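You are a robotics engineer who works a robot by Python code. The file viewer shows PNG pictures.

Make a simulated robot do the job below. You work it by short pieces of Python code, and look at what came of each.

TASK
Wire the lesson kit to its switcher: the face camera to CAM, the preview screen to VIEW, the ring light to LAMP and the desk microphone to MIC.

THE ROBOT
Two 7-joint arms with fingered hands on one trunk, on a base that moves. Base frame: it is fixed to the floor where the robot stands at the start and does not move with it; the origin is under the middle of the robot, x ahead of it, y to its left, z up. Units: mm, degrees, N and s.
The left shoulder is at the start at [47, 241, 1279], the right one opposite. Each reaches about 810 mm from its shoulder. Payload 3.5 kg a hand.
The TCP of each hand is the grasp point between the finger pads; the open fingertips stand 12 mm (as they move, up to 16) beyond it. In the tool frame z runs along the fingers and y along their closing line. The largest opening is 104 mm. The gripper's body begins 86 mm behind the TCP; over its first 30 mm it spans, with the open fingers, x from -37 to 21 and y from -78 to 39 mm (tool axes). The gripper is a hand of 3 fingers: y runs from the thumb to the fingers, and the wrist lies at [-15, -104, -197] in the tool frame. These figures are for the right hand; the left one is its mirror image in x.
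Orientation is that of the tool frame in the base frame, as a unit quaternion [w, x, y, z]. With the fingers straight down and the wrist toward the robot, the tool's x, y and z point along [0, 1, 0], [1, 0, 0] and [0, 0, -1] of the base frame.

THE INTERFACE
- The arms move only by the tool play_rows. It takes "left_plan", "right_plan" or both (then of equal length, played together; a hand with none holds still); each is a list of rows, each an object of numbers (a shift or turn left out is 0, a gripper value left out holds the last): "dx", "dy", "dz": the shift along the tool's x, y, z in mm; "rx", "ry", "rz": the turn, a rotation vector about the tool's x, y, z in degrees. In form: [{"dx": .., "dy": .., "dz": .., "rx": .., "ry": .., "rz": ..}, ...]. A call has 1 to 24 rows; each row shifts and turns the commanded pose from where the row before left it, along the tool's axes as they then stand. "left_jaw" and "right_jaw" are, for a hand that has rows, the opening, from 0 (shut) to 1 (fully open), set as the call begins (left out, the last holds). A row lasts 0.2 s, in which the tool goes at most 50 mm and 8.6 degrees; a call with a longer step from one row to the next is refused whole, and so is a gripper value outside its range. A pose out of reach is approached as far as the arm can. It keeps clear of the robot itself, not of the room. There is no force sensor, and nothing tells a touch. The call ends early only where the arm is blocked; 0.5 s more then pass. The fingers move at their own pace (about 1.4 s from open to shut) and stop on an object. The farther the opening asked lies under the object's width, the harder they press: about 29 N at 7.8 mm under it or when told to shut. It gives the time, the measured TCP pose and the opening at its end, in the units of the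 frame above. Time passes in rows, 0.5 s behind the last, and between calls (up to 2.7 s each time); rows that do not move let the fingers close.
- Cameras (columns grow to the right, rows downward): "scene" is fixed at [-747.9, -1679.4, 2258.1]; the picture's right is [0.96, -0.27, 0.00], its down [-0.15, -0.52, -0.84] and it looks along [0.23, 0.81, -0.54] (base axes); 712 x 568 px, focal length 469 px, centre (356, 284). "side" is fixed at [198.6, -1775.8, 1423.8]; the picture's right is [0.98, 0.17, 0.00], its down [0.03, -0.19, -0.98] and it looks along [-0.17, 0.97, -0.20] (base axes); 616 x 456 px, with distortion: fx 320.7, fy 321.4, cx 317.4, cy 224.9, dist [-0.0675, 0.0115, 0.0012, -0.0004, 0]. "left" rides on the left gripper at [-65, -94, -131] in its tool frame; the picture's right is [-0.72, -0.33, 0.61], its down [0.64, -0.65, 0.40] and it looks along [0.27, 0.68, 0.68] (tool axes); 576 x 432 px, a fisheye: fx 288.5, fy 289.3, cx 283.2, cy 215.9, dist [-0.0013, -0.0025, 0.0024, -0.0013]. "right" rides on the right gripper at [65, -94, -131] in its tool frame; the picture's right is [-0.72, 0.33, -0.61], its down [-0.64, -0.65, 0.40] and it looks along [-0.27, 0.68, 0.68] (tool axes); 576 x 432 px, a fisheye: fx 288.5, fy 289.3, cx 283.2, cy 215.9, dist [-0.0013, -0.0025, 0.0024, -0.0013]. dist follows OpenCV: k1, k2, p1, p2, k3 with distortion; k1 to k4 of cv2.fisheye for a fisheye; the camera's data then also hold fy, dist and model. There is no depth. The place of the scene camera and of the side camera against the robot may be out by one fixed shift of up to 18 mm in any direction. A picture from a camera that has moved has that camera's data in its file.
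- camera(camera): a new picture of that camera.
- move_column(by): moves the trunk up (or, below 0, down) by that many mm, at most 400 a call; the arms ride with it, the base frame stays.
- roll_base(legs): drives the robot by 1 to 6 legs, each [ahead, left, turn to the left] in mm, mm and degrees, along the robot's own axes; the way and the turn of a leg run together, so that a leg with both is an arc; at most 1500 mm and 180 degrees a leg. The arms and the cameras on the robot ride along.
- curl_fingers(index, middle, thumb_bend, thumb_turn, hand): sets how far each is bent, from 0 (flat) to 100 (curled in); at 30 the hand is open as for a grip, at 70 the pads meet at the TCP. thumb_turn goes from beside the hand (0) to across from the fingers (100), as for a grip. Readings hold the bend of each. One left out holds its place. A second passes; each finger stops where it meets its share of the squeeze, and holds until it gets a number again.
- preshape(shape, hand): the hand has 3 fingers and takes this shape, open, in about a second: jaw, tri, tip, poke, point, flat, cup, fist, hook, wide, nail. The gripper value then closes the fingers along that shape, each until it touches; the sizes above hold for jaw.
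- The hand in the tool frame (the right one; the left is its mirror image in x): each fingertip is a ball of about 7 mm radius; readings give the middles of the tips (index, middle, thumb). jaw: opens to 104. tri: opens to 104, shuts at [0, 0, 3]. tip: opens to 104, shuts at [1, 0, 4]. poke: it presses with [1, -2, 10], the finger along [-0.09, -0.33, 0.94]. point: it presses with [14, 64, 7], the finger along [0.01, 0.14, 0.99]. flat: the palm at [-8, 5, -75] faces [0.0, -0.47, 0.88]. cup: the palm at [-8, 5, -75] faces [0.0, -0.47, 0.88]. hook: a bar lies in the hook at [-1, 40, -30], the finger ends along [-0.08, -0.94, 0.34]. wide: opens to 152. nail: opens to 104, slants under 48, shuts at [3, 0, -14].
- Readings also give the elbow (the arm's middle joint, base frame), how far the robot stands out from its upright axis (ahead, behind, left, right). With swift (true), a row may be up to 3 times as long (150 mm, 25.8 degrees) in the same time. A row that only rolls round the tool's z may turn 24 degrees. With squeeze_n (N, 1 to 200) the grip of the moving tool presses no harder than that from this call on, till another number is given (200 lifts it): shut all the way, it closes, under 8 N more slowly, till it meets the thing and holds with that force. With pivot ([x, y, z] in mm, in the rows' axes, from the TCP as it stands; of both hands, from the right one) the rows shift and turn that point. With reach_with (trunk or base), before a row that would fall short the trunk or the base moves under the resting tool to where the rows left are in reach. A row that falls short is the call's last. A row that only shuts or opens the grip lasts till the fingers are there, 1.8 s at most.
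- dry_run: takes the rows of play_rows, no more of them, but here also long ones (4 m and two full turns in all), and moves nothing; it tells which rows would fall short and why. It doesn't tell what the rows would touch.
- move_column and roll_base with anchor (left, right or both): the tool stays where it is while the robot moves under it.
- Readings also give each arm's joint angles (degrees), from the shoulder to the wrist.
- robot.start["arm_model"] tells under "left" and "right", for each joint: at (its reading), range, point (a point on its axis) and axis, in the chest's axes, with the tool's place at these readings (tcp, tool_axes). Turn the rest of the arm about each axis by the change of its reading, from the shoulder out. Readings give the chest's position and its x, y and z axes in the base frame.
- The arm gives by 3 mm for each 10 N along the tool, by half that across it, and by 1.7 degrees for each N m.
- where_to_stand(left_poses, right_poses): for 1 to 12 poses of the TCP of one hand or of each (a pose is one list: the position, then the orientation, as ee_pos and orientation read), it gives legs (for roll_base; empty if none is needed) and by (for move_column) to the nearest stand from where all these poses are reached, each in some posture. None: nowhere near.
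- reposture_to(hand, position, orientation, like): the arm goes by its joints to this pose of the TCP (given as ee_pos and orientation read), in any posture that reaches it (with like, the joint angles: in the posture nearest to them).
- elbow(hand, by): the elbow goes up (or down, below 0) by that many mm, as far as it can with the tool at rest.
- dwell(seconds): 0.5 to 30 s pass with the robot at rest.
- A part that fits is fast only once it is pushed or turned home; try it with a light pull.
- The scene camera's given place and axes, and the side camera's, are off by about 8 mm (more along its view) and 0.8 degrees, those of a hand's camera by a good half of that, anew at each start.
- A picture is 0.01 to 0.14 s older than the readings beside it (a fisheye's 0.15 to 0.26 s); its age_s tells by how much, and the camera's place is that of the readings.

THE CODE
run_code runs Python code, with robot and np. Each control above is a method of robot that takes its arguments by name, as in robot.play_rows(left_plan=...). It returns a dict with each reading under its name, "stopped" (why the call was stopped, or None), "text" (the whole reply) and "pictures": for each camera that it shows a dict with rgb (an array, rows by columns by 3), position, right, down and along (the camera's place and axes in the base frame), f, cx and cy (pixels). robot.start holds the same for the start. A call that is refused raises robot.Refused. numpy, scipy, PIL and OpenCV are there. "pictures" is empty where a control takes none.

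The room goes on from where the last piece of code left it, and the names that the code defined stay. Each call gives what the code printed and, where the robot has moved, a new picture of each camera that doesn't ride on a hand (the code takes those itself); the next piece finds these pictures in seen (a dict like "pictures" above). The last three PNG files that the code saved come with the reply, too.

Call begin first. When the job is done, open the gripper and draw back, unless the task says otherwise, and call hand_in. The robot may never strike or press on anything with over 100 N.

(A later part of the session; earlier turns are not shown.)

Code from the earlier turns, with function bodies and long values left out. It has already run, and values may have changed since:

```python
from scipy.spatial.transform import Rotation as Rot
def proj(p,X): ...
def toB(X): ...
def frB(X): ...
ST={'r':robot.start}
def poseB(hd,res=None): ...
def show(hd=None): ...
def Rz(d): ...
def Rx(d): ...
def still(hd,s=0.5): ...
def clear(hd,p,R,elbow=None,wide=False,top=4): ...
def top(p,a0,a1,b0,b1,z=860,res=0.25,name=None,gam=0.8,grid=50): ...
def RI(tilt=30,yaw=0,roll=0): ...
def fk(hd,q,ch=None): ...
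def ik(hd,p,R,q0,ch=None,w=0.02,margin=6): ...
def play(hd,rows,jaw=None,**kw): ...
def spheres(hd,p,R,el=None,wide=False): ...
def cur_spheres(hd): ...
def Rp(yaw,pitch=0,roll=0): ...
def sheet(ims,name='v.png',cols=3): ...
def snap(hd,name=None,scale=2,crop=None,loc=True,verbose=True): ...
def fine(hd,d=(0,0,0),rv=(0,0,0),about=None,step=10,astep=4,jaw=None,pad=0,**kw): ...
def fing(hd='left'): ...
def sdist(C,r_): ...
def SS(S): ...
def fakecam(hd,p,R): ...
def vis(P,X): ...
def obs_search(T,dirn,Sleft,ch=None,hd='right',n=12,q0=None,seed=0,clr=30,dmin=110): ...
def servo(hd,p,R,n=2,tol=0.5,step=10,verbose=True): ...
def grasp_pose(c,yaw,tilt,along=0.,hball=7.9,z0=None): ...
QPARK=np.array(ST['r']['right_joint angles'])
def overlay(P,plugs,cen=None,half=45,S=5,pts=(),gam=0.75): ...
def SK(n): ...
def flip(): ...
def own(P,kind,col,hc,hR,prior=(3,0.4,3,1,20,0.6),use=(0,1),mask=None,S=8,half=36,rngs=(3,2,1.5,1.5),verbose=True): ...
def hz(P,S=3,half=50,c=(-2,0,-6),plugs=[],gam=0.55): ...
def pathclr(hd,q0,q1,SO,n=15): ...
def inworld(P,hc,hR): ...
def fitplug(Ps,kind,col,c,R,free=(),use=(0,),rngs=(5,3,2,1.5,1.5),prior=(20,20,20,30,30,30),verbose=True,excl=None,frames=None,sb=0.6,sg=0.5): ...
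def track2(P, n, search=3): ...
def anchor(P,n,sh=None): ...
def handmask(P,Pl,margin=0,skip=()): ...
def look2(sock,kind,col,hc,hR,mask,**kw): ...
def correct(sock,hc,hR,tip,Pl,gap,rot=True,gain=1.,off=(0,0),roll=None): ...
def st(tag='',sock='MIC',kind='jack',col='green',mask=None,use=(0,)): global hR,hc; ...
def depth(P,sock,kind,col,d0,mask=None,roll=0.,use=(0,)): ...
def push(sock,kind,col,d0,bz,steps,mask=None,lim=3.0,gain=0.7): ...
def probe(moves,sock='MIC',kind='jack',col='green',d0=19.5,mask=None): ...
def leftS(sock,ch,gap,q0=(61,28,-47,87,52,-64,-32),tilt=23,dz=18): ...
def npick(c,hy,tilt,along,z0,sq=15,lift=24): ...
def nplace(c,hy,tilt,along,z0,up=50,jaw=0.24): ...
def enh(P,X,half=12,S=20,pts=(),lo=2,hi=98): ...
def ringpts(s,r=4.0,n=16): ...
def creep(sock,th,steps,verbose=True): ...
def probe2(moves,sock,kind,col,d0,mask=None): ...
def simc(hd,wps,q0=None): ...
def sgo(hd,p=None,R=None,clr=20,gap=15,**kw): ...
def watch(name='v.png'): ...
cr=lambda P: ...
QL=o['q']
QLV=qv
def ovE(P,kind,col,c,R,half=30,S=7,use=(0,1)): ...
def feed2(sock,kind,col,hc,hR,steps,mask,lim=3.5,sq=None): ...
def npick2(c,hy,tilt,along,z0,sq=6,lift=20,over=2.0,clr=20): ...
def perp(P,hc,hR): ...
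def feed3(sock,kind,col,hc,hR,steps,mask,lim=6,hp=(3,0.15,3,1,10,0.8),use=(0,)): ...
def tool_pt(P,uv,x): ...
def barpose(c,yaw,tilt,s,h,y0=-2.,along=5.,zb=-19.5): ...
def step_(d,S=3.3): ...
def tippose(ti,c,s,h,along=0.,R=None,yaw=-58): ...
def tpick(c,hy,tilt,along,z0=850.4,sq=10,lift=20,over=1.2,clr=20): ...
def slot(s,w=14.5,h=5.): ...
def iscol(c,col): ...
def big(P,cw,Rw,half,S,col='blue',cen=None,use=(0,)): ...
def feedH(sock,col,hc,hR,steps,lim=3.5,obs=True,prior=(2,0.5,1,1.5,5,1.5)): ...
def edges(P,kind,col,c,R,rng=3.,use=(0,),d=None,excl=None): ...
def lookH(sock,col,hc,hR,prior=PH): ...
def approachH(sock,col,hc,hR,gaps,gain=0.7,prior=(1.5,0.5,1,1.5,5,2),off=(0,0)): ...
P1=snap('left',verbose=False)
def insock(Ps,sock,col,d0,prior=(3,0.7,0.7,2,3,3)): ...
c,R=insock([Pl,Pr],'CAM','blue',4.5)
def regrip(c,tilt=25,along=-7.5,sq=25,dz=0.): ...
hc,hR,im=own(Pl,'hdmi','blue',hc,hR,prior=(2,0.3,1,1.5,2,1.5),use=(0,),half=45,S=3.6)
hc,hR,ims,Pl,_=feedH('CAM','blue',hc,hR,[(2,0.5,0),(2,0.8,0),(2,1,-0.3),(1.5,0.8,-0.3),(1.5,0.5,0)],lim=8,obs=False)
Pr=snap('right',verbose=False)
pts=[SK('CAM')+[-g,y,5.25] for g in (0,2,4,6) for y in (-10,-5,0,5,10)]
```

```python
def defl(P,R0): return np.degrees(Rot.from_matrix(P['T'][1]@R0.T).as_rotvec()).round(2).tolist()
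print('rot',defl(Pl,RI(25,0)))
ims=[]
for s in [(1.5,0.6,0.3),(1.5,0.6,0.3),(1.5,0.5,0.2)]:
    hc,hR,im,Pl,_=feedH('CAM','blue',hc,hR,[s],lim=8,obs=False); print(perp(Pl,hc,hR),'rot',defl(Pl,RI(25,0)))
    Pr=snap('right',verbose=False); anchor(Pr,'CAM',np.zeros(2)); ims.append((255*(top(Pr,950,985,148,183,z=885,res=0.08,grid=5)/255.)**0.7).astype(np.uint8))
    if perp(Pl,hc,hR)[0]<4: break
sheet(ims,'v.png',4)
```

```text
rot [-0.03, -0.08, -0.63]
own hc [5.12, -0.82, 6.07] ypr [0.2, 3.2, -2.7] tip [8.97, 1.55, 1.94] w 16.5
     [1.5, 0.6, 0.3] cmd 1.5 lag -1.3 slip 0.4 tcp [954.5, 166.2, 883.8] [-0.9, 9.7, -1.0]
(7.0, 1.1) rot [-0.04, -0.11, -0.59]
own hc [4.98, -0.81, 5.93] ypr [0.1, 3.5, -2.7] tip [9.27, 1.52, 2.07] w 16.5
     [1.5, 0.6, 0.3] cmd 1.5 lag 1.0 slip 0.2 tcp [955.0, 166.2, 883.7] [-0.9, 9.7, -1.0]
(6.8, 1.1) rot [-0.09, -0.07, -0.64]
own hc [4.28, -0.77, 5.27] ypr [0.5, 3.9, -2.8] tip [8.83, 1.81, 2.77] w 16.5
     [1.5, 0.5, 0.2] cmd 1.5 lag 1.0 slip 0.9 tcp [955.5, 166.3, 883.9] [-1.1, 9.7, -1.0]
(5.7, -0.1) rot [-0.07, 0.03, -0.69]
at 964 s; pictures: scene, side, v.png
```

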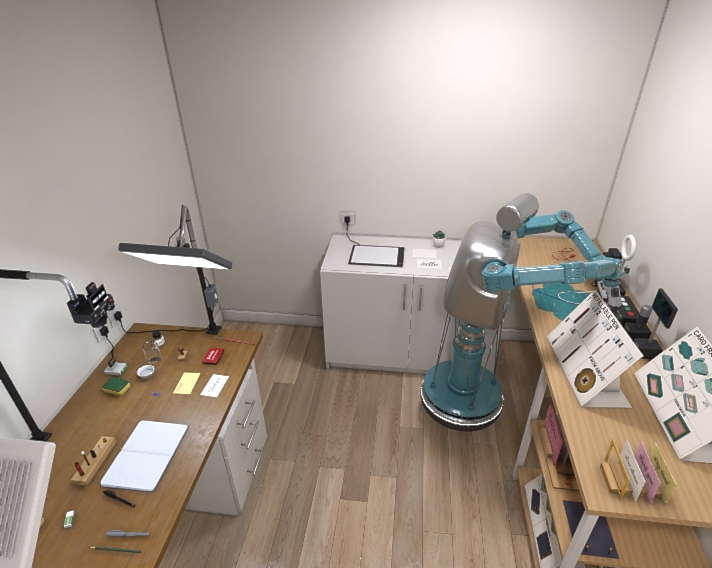

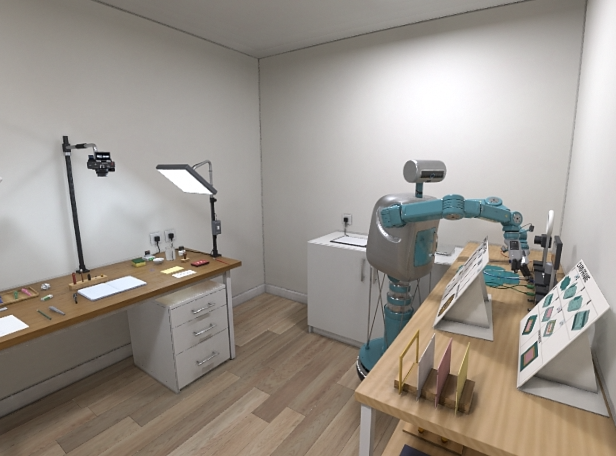

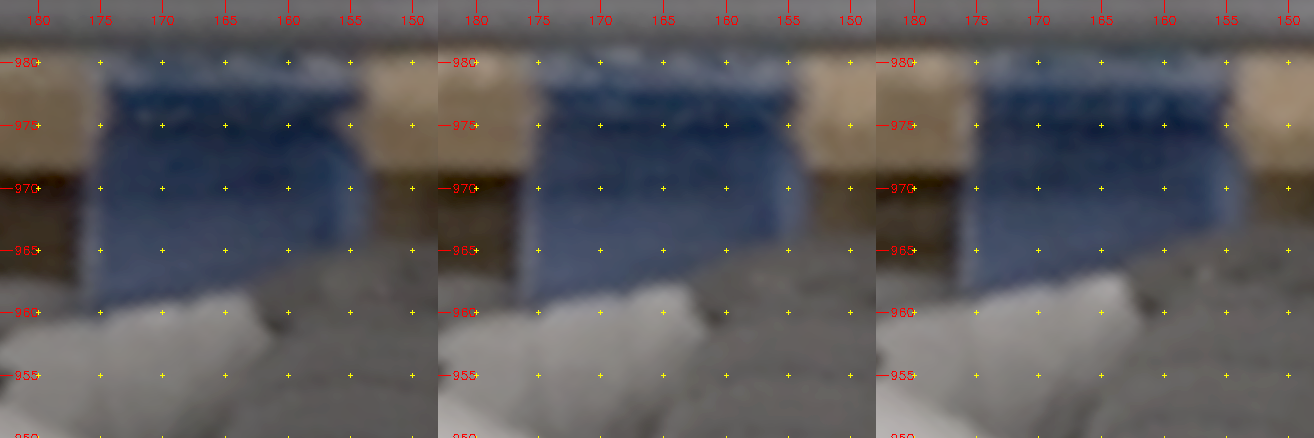

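```python
def gapview(sock,z=885): 
    Pr=snap('right',verbose=False); anchor(Pr,sock,np.zeros(2)); b=SK(sock)[1]; return (255*(top(Pr,945,985,b-17,b+17,z=z,res=0.09,grid=5)/255.)**0.7).astype(np.uint8)
ims=[]
for s in [(-8,-4.3,-0.3),(-3.5,-1,0),(7.5,2.5,0),(-4,-1.5,0)]:
    fine('left',s,step=2.5,pad=1); Pl=snap('left',verbose=False); print(s,Pl['T'][0].round(1),defl(Pl,RI(25,0))); ims.append(gapview('CAM'))
play('left',[{}],jaw=0.27); still('left'); fine('left',[-25,0,35],step=8,pad=1); ims.append(gapview('CAM'))
Pl=snap('left',verbose=False); Pr=snap('right',verbose=False); anchor(Pr,'CAM',np.zeros(2)); Pl['ex']=None; Pr['ex']=handmask(Pr,Pl)
c,R=insock([Pl,Pr],'CAM','blue',9)
sheet(ims,'v.png',5); sheet([big(Pl,c,R,40,7),big(Pr,c,R,35,8,cen=c+[8,0,0])],'w.png',2)
```

```text
(-8, -4.3, -0.3) [954.  165.5 883.6] [0.06, -0.35, -0.26]
(-3.5, -1, 0) [953.3 165.3 883.5] [0.08, -0.47, -0.07]
(7.5, 2.5, 0) [954.5 165.4 883.8] [-0.03, -0.23, -0.38]
(-4, -1.5, 0) [954.  165.6 883.9] [0.02, -0.39, -0.3]
hdmi blue c [961.98, 165.91, 880.42] ypr [-0.6, -0.6, -0.1] n [42, 70] med px 0.15 sd [0.12, 0.06, 0.13, 1.37, 0.87, 0.46] {} bias [0.6, 0.1]
tip [9.23, 0.25, 0.39] gap to face 0.77
at 971 s; pictures: scene, side, v.png, w.png
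```

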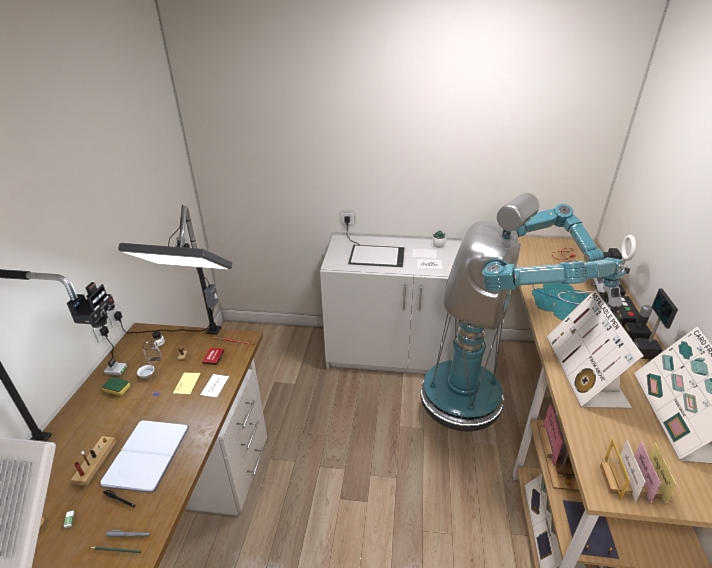

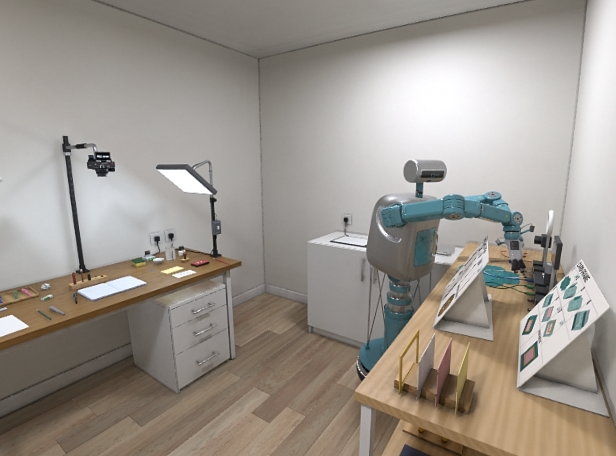

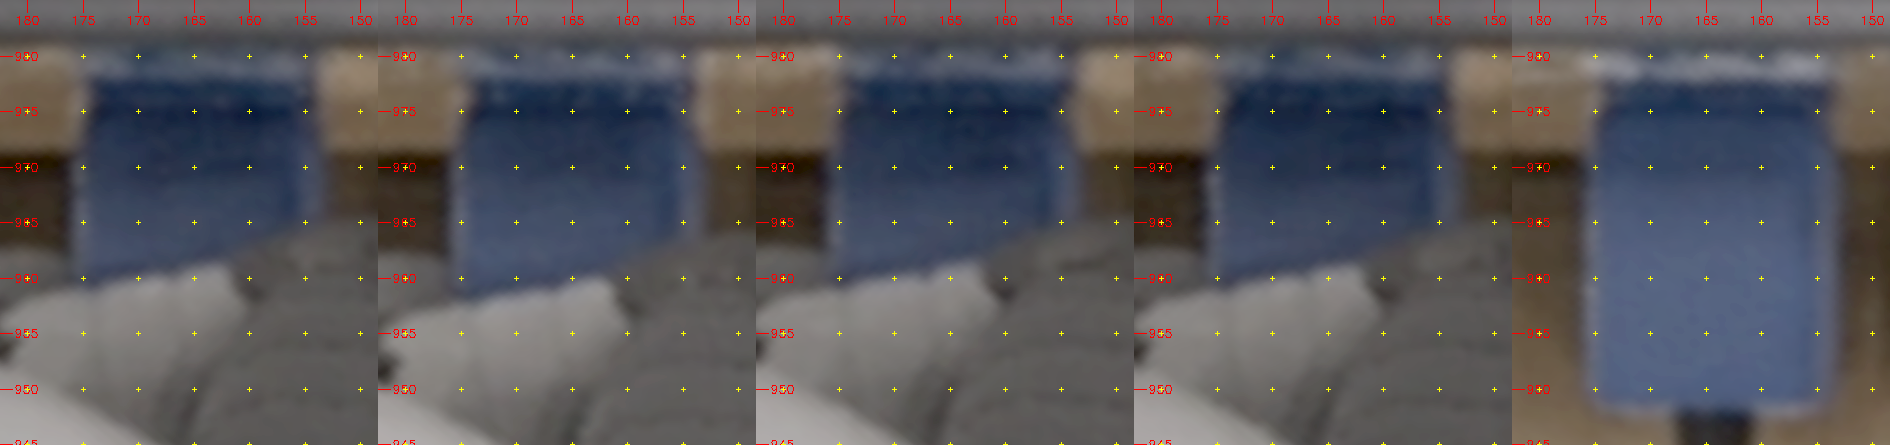

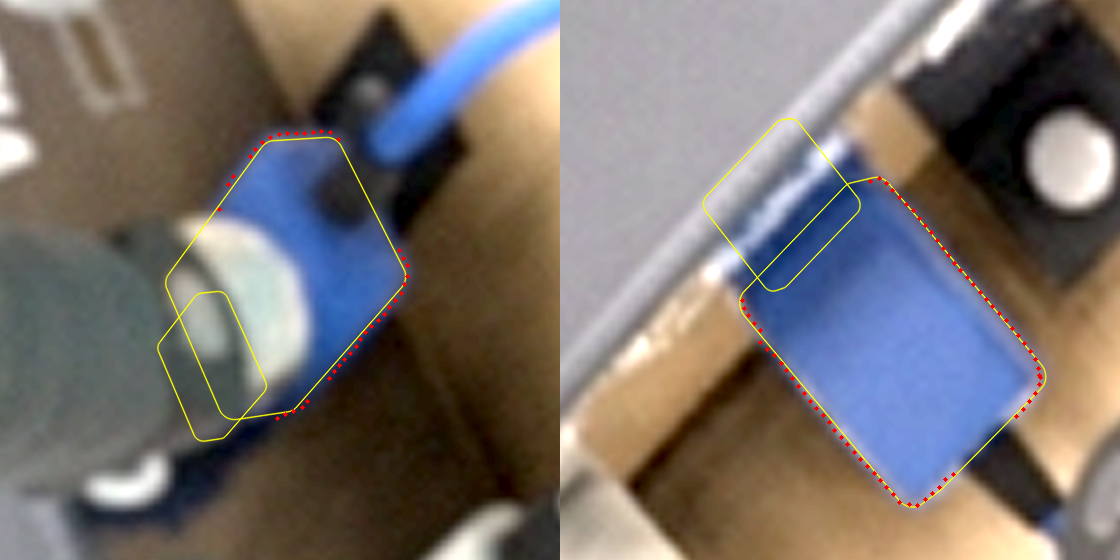

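```python
sgo('left',[860,200,960],RI(25,0),step=30); sgo('left',[820,420,980],RI(20,-10),step=40)
P1=snap('left','l.png',2)
sheet([top(P1,560,1100,100,900,z=855,res=0.6,grid=50)],'v.png',1); show('left')
```

```text
loc 818 ['wOUT', 'OUT', 'slot5', 'slot7'] d [-1.19, -2.36, -0.09, -0.05, 0.06, -0.06] res 0.21
left B [819.1 421.1 979.7] x [0.926, -0.163, 0.342] y [-0.174, -0.985, 0.003] z [0.336, -0.062, -0.94] w 27.3 J [125.5, 91.6, -115.1, 117.2, 117.3, -58.8, -74.7] elbow [ 552.3  686.7 1161.7]
t 973.9 baseB [326.  185.9] hdg -13.7 chest [ 382.4  171.3 1168.8] tilt 9.1 [-263.0, 491.0]
at 974 s; pictures: scene, side, l.png, v.png
```

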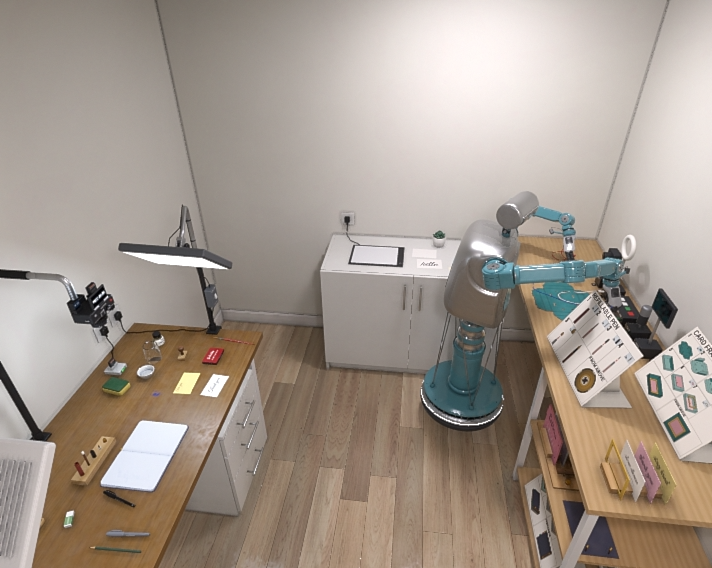

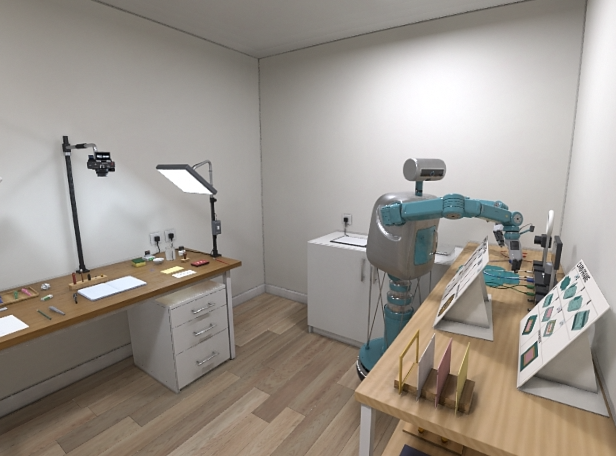

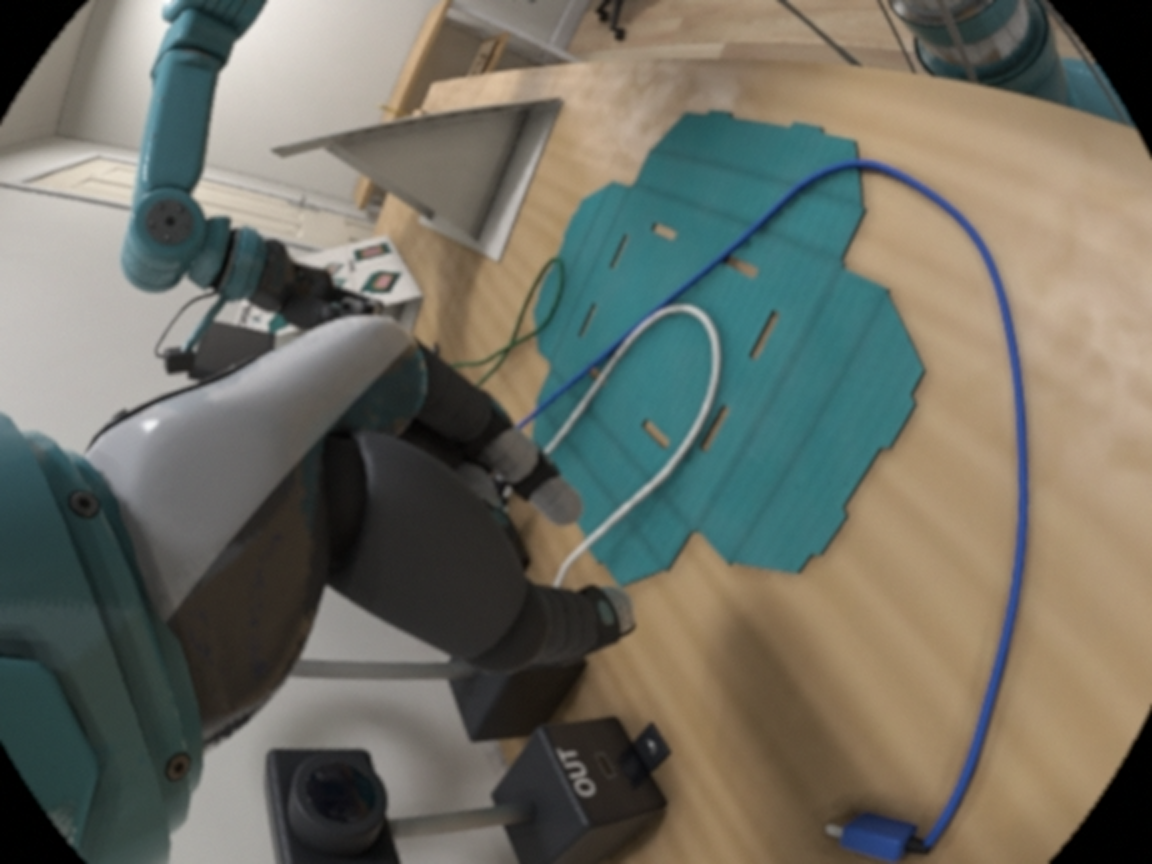

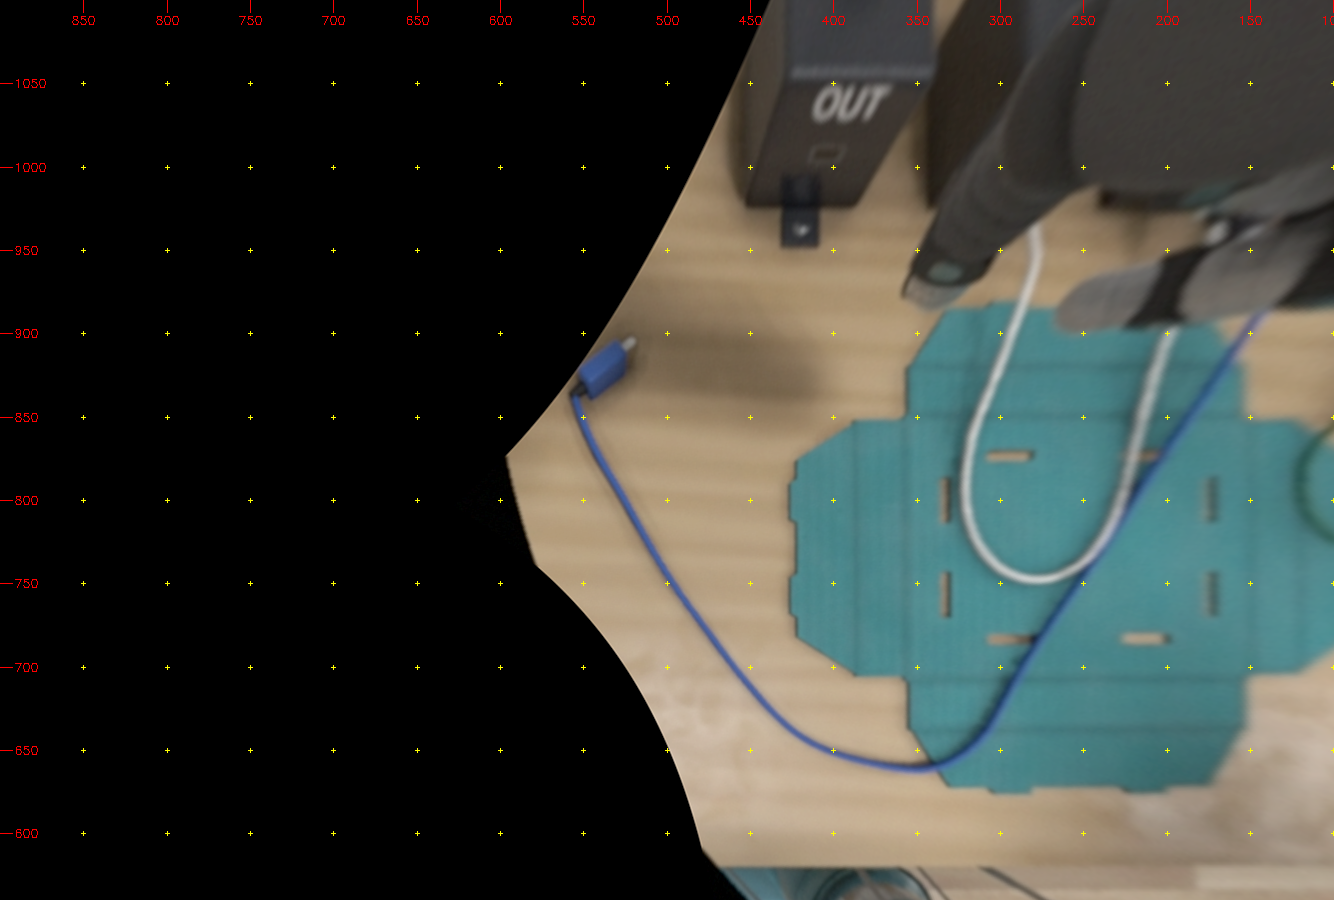

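```python
cBa=np.array([877,539,860.4]); p_,R_=grasp_pose(cBa,-43,22,along=0,hball=11.5)
sgo('left',p_+[-25,10,60],RI(22,-20),step=35); P2=snap('left',verbose=False)
sgo('left',p_+[0,0,30],R_,step=25); P3=snap('left',verbose=False); P2['ex']=None; P3['ex']=None
cBa,RBa,_=fitplug([P2,P3],'hdmi','blue',cBa,Rp(-43,0,90),rngs=(8,5,3,2,1.5))
sheet([overlay(p,[('hdmi',cBa,RBa)],half=70,S=4,gam=0.6) for p in (P2,P3)],'v.png',2); show('left')
```

```text
hdmi blue c [874.63, 537.24, 860.44] ypr [-51.2, 0.3, 91.1] n [59, 73] med px 0.13 sd [0.1, 0.2, 0.17, 0.74, 0.45, 0.99] {} bias [-0.4, -0.3]
left B [877.9 535.  895.6] x [0.68, -0.632, 0.372] y [-0.681, -0.732, 0.002] z [0.271, -0.254, -0.928] w 27.3 J [106.6, 72.5, -118.7, 65.3, 142.7, -84.4, -145.1] elbow [ 637.6  643.7 1168.6]
t 976.7 baseB [326.  185.9] hdg -13.7 chest [ 382.3  171.5 1168.8] tilt 9.1 [-263.0, 491.0]
at 977 s; pictures: scene, side, v.png
```

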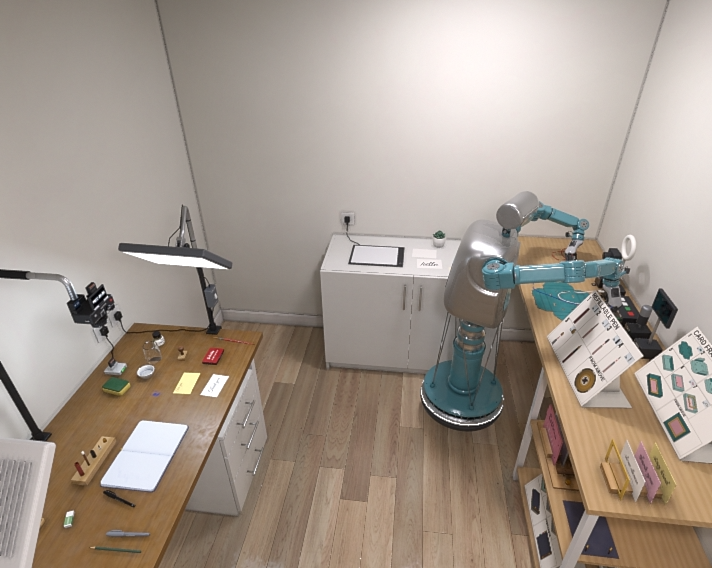

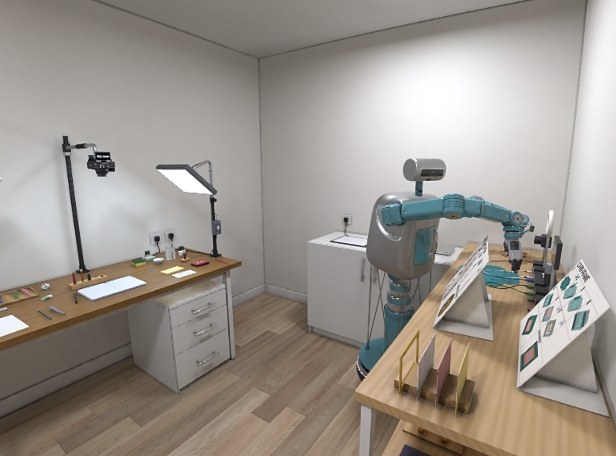

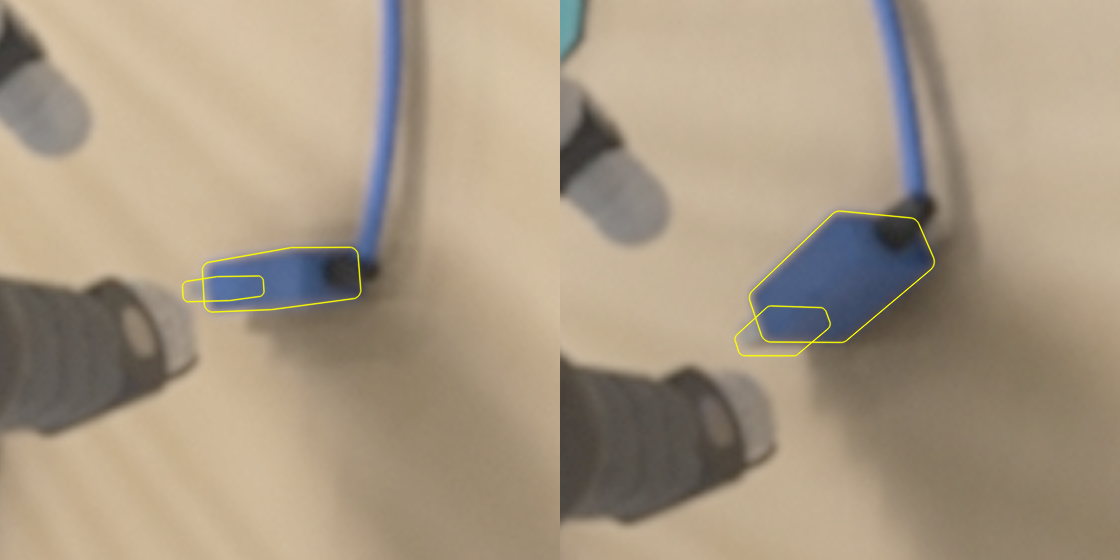

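```python
def edgepick(c,yaw,tilt=22,along=1.,sq=8,lift=12,clr=20):
    p_,R_=grasp_pose(c,yaw,tilt,along=along,hball=12)
    sgo('left',p_+[0,0,25],R_,step=25,clr=clr); servo('left',p_+[0,0,15],R_,n=1,verbose=False); P=servo('left',p_,R_,n=1,verbose=False)
    play('left',[{}],jaw=0.,squeeze_n=sq); still('left'); fine('left',[0,0,lift],step=6,pad=1); fing(); T=P['T']
    return T[1].T@(np.array(c)-T[0]),T[1].T@Rp(yaw,0,90)
play('left',[{}],jaw=0.22)
hc,hR=edgepick(cBa,-51.2)
Rt=RI(22,8); pt=np.array([890,462,860.8])-Rt@hc; print(simc('left',[(pt+[0,0,12],Rt)]))
sgo('left',pt+[0,0,12],Rt,step=12,astep=4); P1=servo('left',pt+[0,0,0.3],Rt,n=1,step=6,verbose=False); fing()
play('left',[{}],jaw=0.5); still('left'); fine('left',[0,0,25],step=12,pad=1); P2=snap('left','l.png',2); P2['ex']=None
cBa,RBa,_=fitplug([P2],'hdmi','blue',[890,462,860.4],Rp(8,0,90),prior=(20,20,0.2,30,2,30))
sheet([hz(P1,S=4,half=72),overlay(P2,[('hdmi',cBa,RBa)],half=72,S=4)],'v.png',2)
```

```text
tip [67.0, 100.0, 68.0, 100.0] [[-0.9, 10.1, 4.5], [7.9, -2.9, -57.9], [0.4, -10.7, 3.1]] 7.9
(0.00943308847722097, (79, 'cambox', 8), np.float64(349.0971636203818), array([ 105.9,   84.7, -116.4,  103.7,  112.9,  -33.7,  -73.7]))
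tip [67.0, 100.0, 68.0, 100.0] [[-0.9, 10.1, 4.5], [7.9, -2.9, -57.9], [-1.2, -10.0, 3.1]] 7.9
 loc 827 ['wLAMP', 'wCAM', 'wVIEW', 'wMIC'] d [0.11, 0.05, -0.24, 0.03, -0.0, 0.02] res 0.06
hdmi blue c [889.42, 462.89, 860.4] ypr [6.3, -0.1, 90.5] n [74] med px 0.17 sd [0.23, 0.14, 0.2, 1.36, 0.6, 0.89] {} bias [-0.2]
at 990 s; pictures: scene, side, l.png, v.png
```

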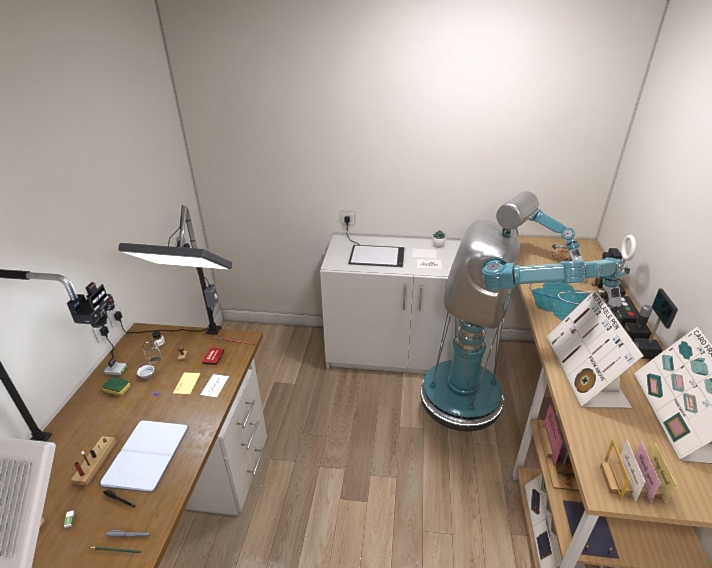

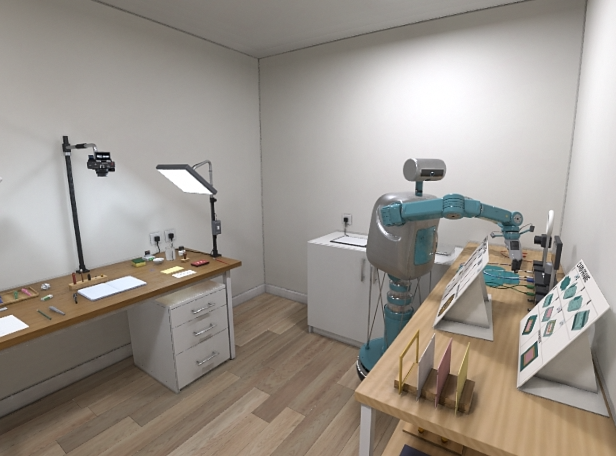

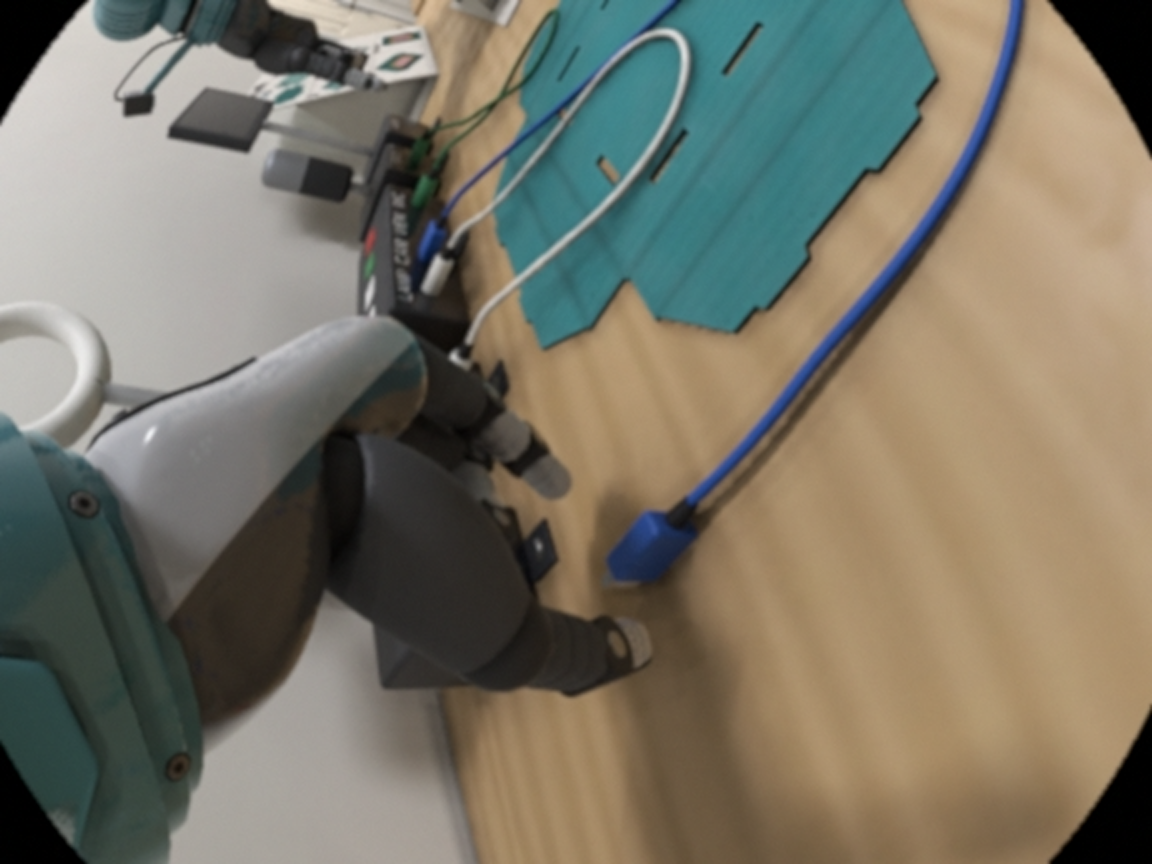

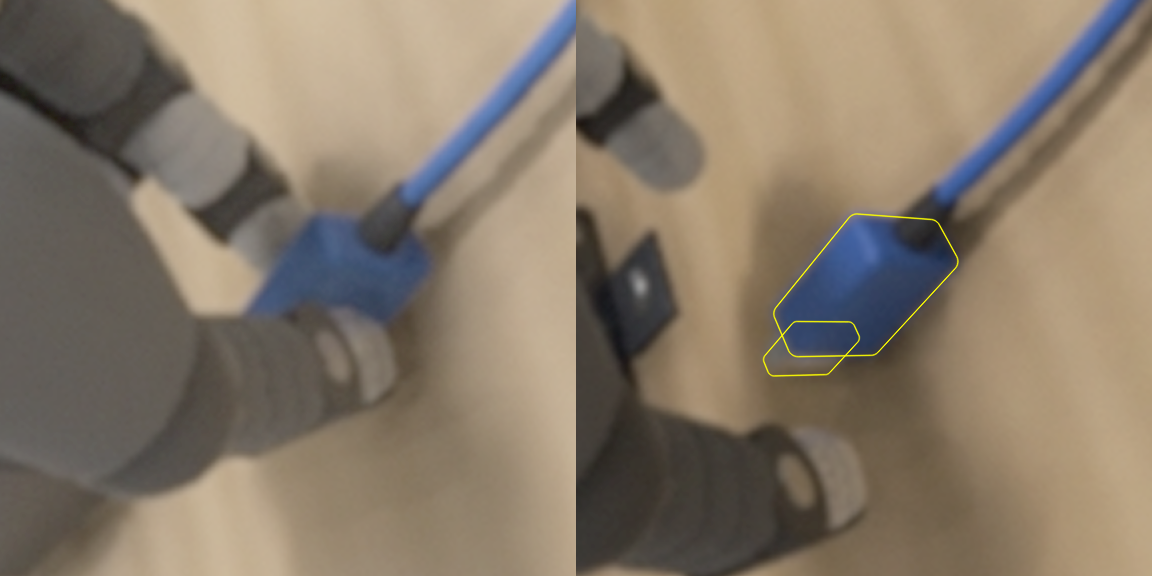

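```python
def tipover(c,yaw,side,tilt=22,h=19.5,n=4,along=-2,clr=20):
    # side=+1: top goes to the plug's left (index pushes); -1: to its right (thumb pushes)
    R_=RI(tilt,yaw); ti=np.array(ST['r']['left_fingertips'][0 if side>0 else 2]); nn=Rz(yaw)@[0,side,0]
    p_=tippose(ti,c,-17*side,h,along,R_,yaw); sgo('left',p_+[0,0,14],R_,step=20,clr=clr); servo('left',p_,R_,n=2,verbose=False); ims=[]
    fine('left',nn*5,step=2.5)
    for i in range(n):
        fine('left',nn*5,step=2.5,pad=1); P=snap('left',verbose=False); ims.append(hz(P,S=2.5,half=75,c=(0,0,0)))
    fine('left',-nn*2+[0,0,24],step=8,pad=1); P=snap('left',verbose=False); P['ex']=None; ims.append(hz(P,S=2.5,half=75,c=(0,0,10)))
    return P,ims
P2,ims=tipover(cBa,6,-1)
sheet(ims,'v.png',5)
```

```text
at 999 s; pictures: scene, side, v.png
```

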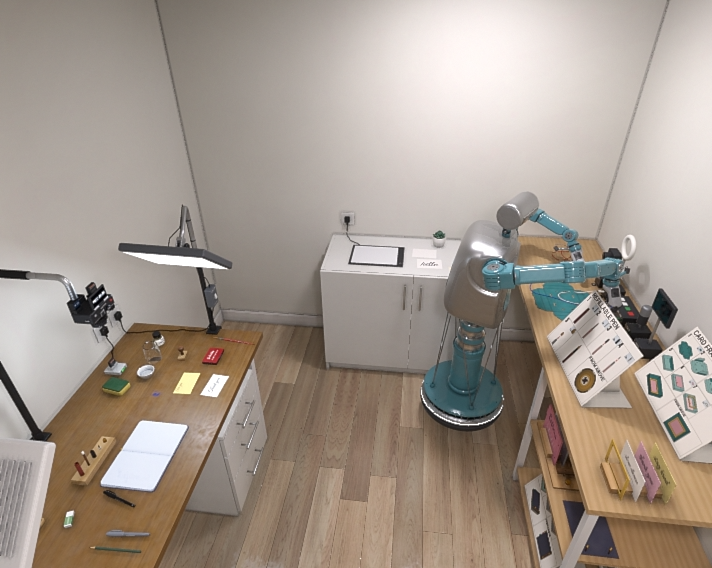

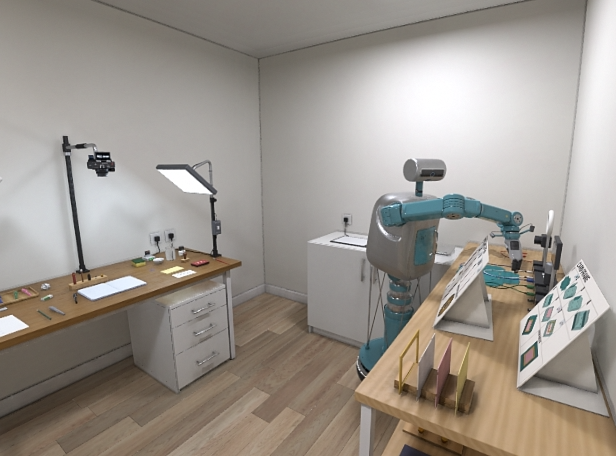

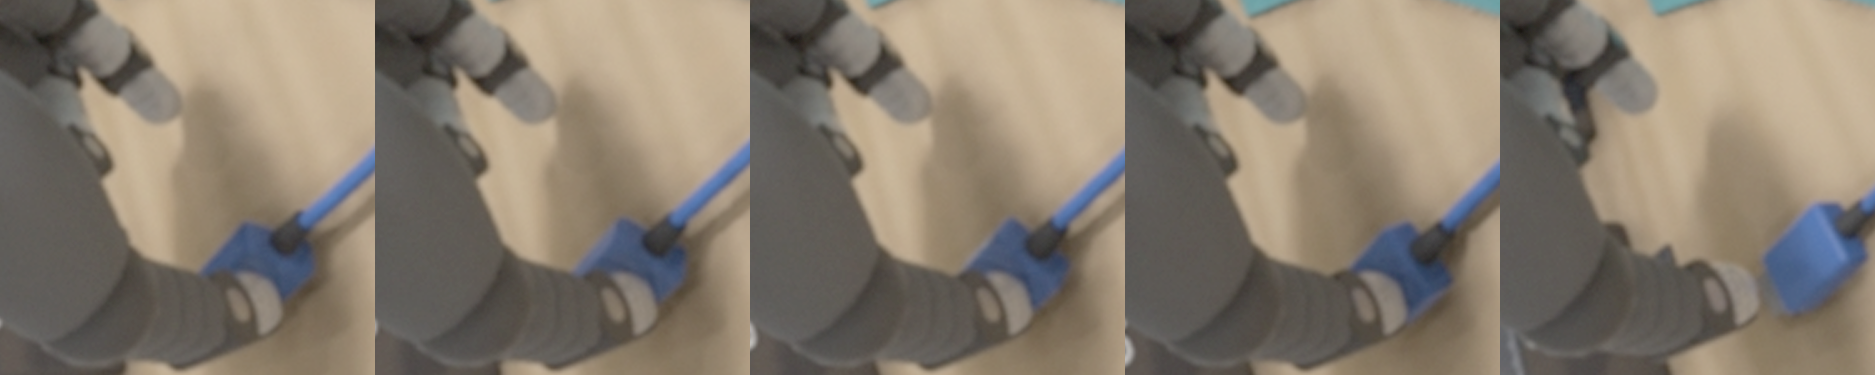

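```python
cBa,RBa,_=fitplug([P2],'hdmi','blue',[891,441,855.7],Rp(6,0,0),prior=(10,10,0.2,5,2,15),rngs=(8,5,3,2,1.5))
sheet([overlay(P2,[('hdmi',cBa,RBa)],half=50,S=5)],'v.png',1)
print(QL,QLV,QPARK); show()
```

```text
hdmi blue c [891.21, 447.3, 855.68] ypr [4.7, -1.1, -2.0] n [79] med px 0.2 sd [0.22, 0.1, 0.2, 1.52, 1.13, 0.56] {} bias [-0.2]
[ 122.7   -4.5 -129.1   62.4  117.3  -71.4  123.2] [ 124.8   14.4 -101.2  100.8   92.8  -55.2   85. ] [108.5  42.5 -80.2 133.   69.4 -44.1  41.7]
left B [889.1 424.  898.3] x [0.922, 0.097, 0.375] y [0.106, -0.994, -0.003] z [0.372, 0.042, -0.927] w 51.4 J [99.1, 83.0, -104.7, 108.6, 104.6, -36.6, -62.7] elbow [ 594.6  673.3 1156. ]
right B [893.  41. 958.] x [0.983, 0.159, 0.088] y [0.181, -0.897, -0.404] z [0.015, 0.413, -0.911] w 14.1 J [115.2, -0.3, -115.9, 62.2, 102.9, -79.1, 126.0] elbow [ 634.6 -109.8 1237.2]
t 998.7 baseB [326.  185.9] hdg -13.7 chest [ 382.9  171.6 1167. ] tilt 9.2 [-260.0, 494.0]
at 999 s; pictures: v.png
```

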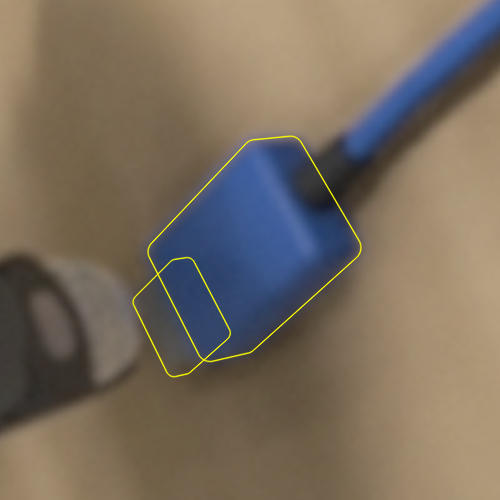

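```python
qL=np.array(ST['r']['left_joint angles']); SL,q_,e_=leftS('OUT',None,40,q0=qL,tilt=28,dz=0); print(q_.round(),e_)
SL=SL+cur_spheres('left')
o1=obs_search(SK('OUT')-[8,0,0],[-0.15,-0.6,0.75],SL,n=6,q0=QL)
o2=obs_search(SK('OUT')-[8,0,0],[-0.15,-0.8,0.5],SL,n=10)
```

```text
[  93.   76. -102.   97.  116.  -33.  -83.] 0.013193046565425706
142 q [ 84. -21. -90.  41. 113. -58. 117.] tcp [826. 363. 914.] z [-0.14, 0.97, -0.19] el [ 631.   -0. 1093.] clr 30 gap 35 v [ -68. -152.  150.] D 224 vis 110
145 q [ 83. -20. -87.  44. 107. -58. 119.] tcp [830. 360. 913.] z [-0.12, 0.97, -0.2] el [ 631.   -6. 1089.] clr 30 gap 35 v [ -68. -155.  152.] D 228 vis 113
151 q [ 88. -18. -98.  47. 119. -50. 118.] tcp [834. 358. 913.] z [-0.1, 0.97, -0.21] el [ 637.  -14. 1107.] clr 30 gap 35 v [ -71. -157.  155.] D 232 vis 123
137 q [  90.  -15. -104.   52.  -45.   45.  -43.] tcp [828. 357. 916.] z [0.13, 0.99, -0.11] el [ 640.  -31. 1111.] clr 28 gap 38 v [ -70. -189.  121.] D 235 vis 78
199 q [  96.  -13. -112.   64.  -69.   23.   -4.] tcp [876. 340. 918.] z [0.48, 0.87, -0.11] el [ 645.  -44. 1136.] clr 29 gap 34 v [ -80. -219.  130.] D 267 vis 90
351 q [ 50. -10. -55.  82. -40.  -8.  -8.] tcp [ 932.  268. 1080.] z [0.99, 0.08, 0.11] el [561. -42. 954.] clr 28 gap 122 v [-147. -221.   94.] D 281 vis 33
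at 999 s; pictures: none, as the robot has not moved
```

```python
SL2=[(c_,r_+20) for c_,r_ in SL]
o1=obs_search(SK('OUT')-[8,0,0],[-0.15,-0.6,0.75],SL2,n=6,q0=[95,-15,-100,48,113,-62,118],clr=50)
QO=o1[0]['q']; qc=np.array(ST['r']['right_joint angles'])
print(pathclr('right',qc,QO,cur_spheres('left')))
p,R,_,_=fk('right',QO); Pf=fakecam('right',p,R); print(toB(Pf['position']).round(),[ (n,proj(Pf,frB(SK(n))).round().tolist()) for n in ('OUT','POWER','LAMP')])
```

```text
150 q [ 87. -21. -90.  39. 124. -69. 115.] tcp [795. 356. 937.] z [-0.26, 0.96, -0.13] el [ 634.    1. 1104.] clr 50 gap 35 v [ -70. -153.  154.] D 228 vis 62
150 q [ 86. -21. -90.  39. 124. -69. 115.] tcp [795. 356. 937.] z [-0.26, 0.96, -0.13] el [ 633.    1. 1104.] clr 50 gap 35 v [ -70. -153.  154.] D 228 vis 61
155 q [ 88. -20. -90.  43. 116. -67. 121.] tcp [804. 350. 931.] z [-0.22, 0.95, -0.24] el [ 636.   -6. 1110.] clr 49 gap 35 v [ -73. -152.  164.] D 235 vis 79
(19, 55)
[ 899.  265. 1034.] [('OUT', [66.0, 68.0]), ('POWER', [162.0, -59.0]), ('LAMP', [323.0, -163.0])]
at 999 s; pictures: none, as the robot has not moved
```

```python
p0,R0=poseB('right'); CL,rL=SS(SL); cands=[]
for th in (15,25,35,45):
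  for ps in (-20,0,20):
    for ca in (910,935):
      for cb in (220,260):
        for cz in (1060,1100):
            R=Rz(ps)@Rx(th)@R0; p=np.array([ca,cb,cz])-R@np.array([65,-94,-131.]); q,e=ik('right',p,R,qc)
            if e>1: continue
            pts=fk('right',q)[2]; C,r_=SS(spheres('right',p,R,pts[3])+[(pts[1]+(pts[3]-pts[1])*t,60) for t in(.5,.75)]); Pf=fakecam('right',p,R)
            cands.append((round(float(sdist(C,r_).min())),round(float((np.linalg.norm(C[:,None]-CL[None],axis=2)-r_[:,None]-rL[None]).min())),round(vis(Pf,SK('OUT'))),round(float(np.linalg.norm(toB(Pf['position'])-SK('OUT')))),th,ps,ca,cb,cz,p.round(),q.round(),R))
good=[c for c in cands if c[0]>=35 and c[1]>=45 and c[2]>=55]; good.sort(key=lambda c:c[3]-0.3*c[2])
for c in good[:8]: print(c[:11])
print(len(cands),len(good))
```

```text
(35, 59, 130, 267, 45, 0, 935, 220, 1060, array([890., 307., 916.]), array([ 89., -17., -91.,  42., 102., -56., 123.]))
(39, 48, 92, 271, 45, -20, 910, 220, 1060, array([897., 317., 916.]), array([  98.,  -17., -108.,   56.,   99.,  -41.,  162.]))
(45, 85, 120, 295, 35, 0, 935, 220, 1100, array([890., 280., 943.]), array([ 98., -17., -98.,  44., 106., -63., 127.]))
(40, 61, 111, 295, 45, 0, 935, 220, 1100, array([890., 307., 956.]), array([ 97., -16., -98.,  45., 114., -55., 124.]))
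(64, 74, 109, 299, 35, -20, 910, 220, 1100, array([888., 292., 943.]), array([ 105.,  -17., -107.,   57.,  102.,  -54.,  162.]))
(40, 86, 104, 299, 35, 0, 910, 220, 1100, array([865., 280., 943.]), array([ 103.,  -12., -103.,   57.,  109.,  -57.,  135.]))
(57, 98, 99, 299, 25, -20, 910, 220, 1100, array([879., 266., 935.]), array([ 98., -17., -94.,  55.,  87., -72., 162.]))
(57, 52, 75, 299, 45, -20, 910, 220, 1100, array([897., 317., 956.]), array([ 103.,  -16., -106.,   58.,  102.,  -44.,  163.]))
24 9
at 999 s; pictures: none, as the robot has not moved
```

```python
c_=good[2]; pO,RO=c_[9].astype(float),c_[11]; QO=c_[10]
print(simc('right',[(pO,RO)]),pathclr('right',qc,QO,cur_spheres('left')))
sgo('right',pO,RO,clr=25,step=25,astep=4); show('right'); pp,RR=poseB('right'); print(clear('right',pp,RR,toB(ST['r']['right_elbow'])))
Pr=snap('right','r.png',2)
sheet([enh(Pr,SK('OUT'),half=25,S=12,pts=slot('OUT'))],'v.png',1)
```

```text
(0.0014151897397974822, (31, 'board1_8', 'fore'), np.float64(87.43174114597956), array([ 100.3,  -17.3, -102. ,   44.3,  111.1,  -61. ,  126.7])) (29, 89)
right B [890.9 279.9 943.1] x [0.982, 0.079, 0.169] y [0.186, -0.504, -0.843] z [0.019, 0.86, -0.51] w 14.1 J [94.2, -16.6, -87.8, 44.7, 94.4, -67.6, 128.6] elbow [ 643.3  -22.4 1135.8]
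t 1001.2 baseB [326.  185.9] hdg -13.7 chest [ 383.9  171.6 1164.9] tilt 9.4 [-260.0, 494.0]
[('board1_8', (38, 'fore')), ('board1_7', (39, 'fore')), ('board1_6', (48, 'fore')), ('ring', (57, 0))]
at 1001 s; pictures: scene, side, r.png, v.png
```

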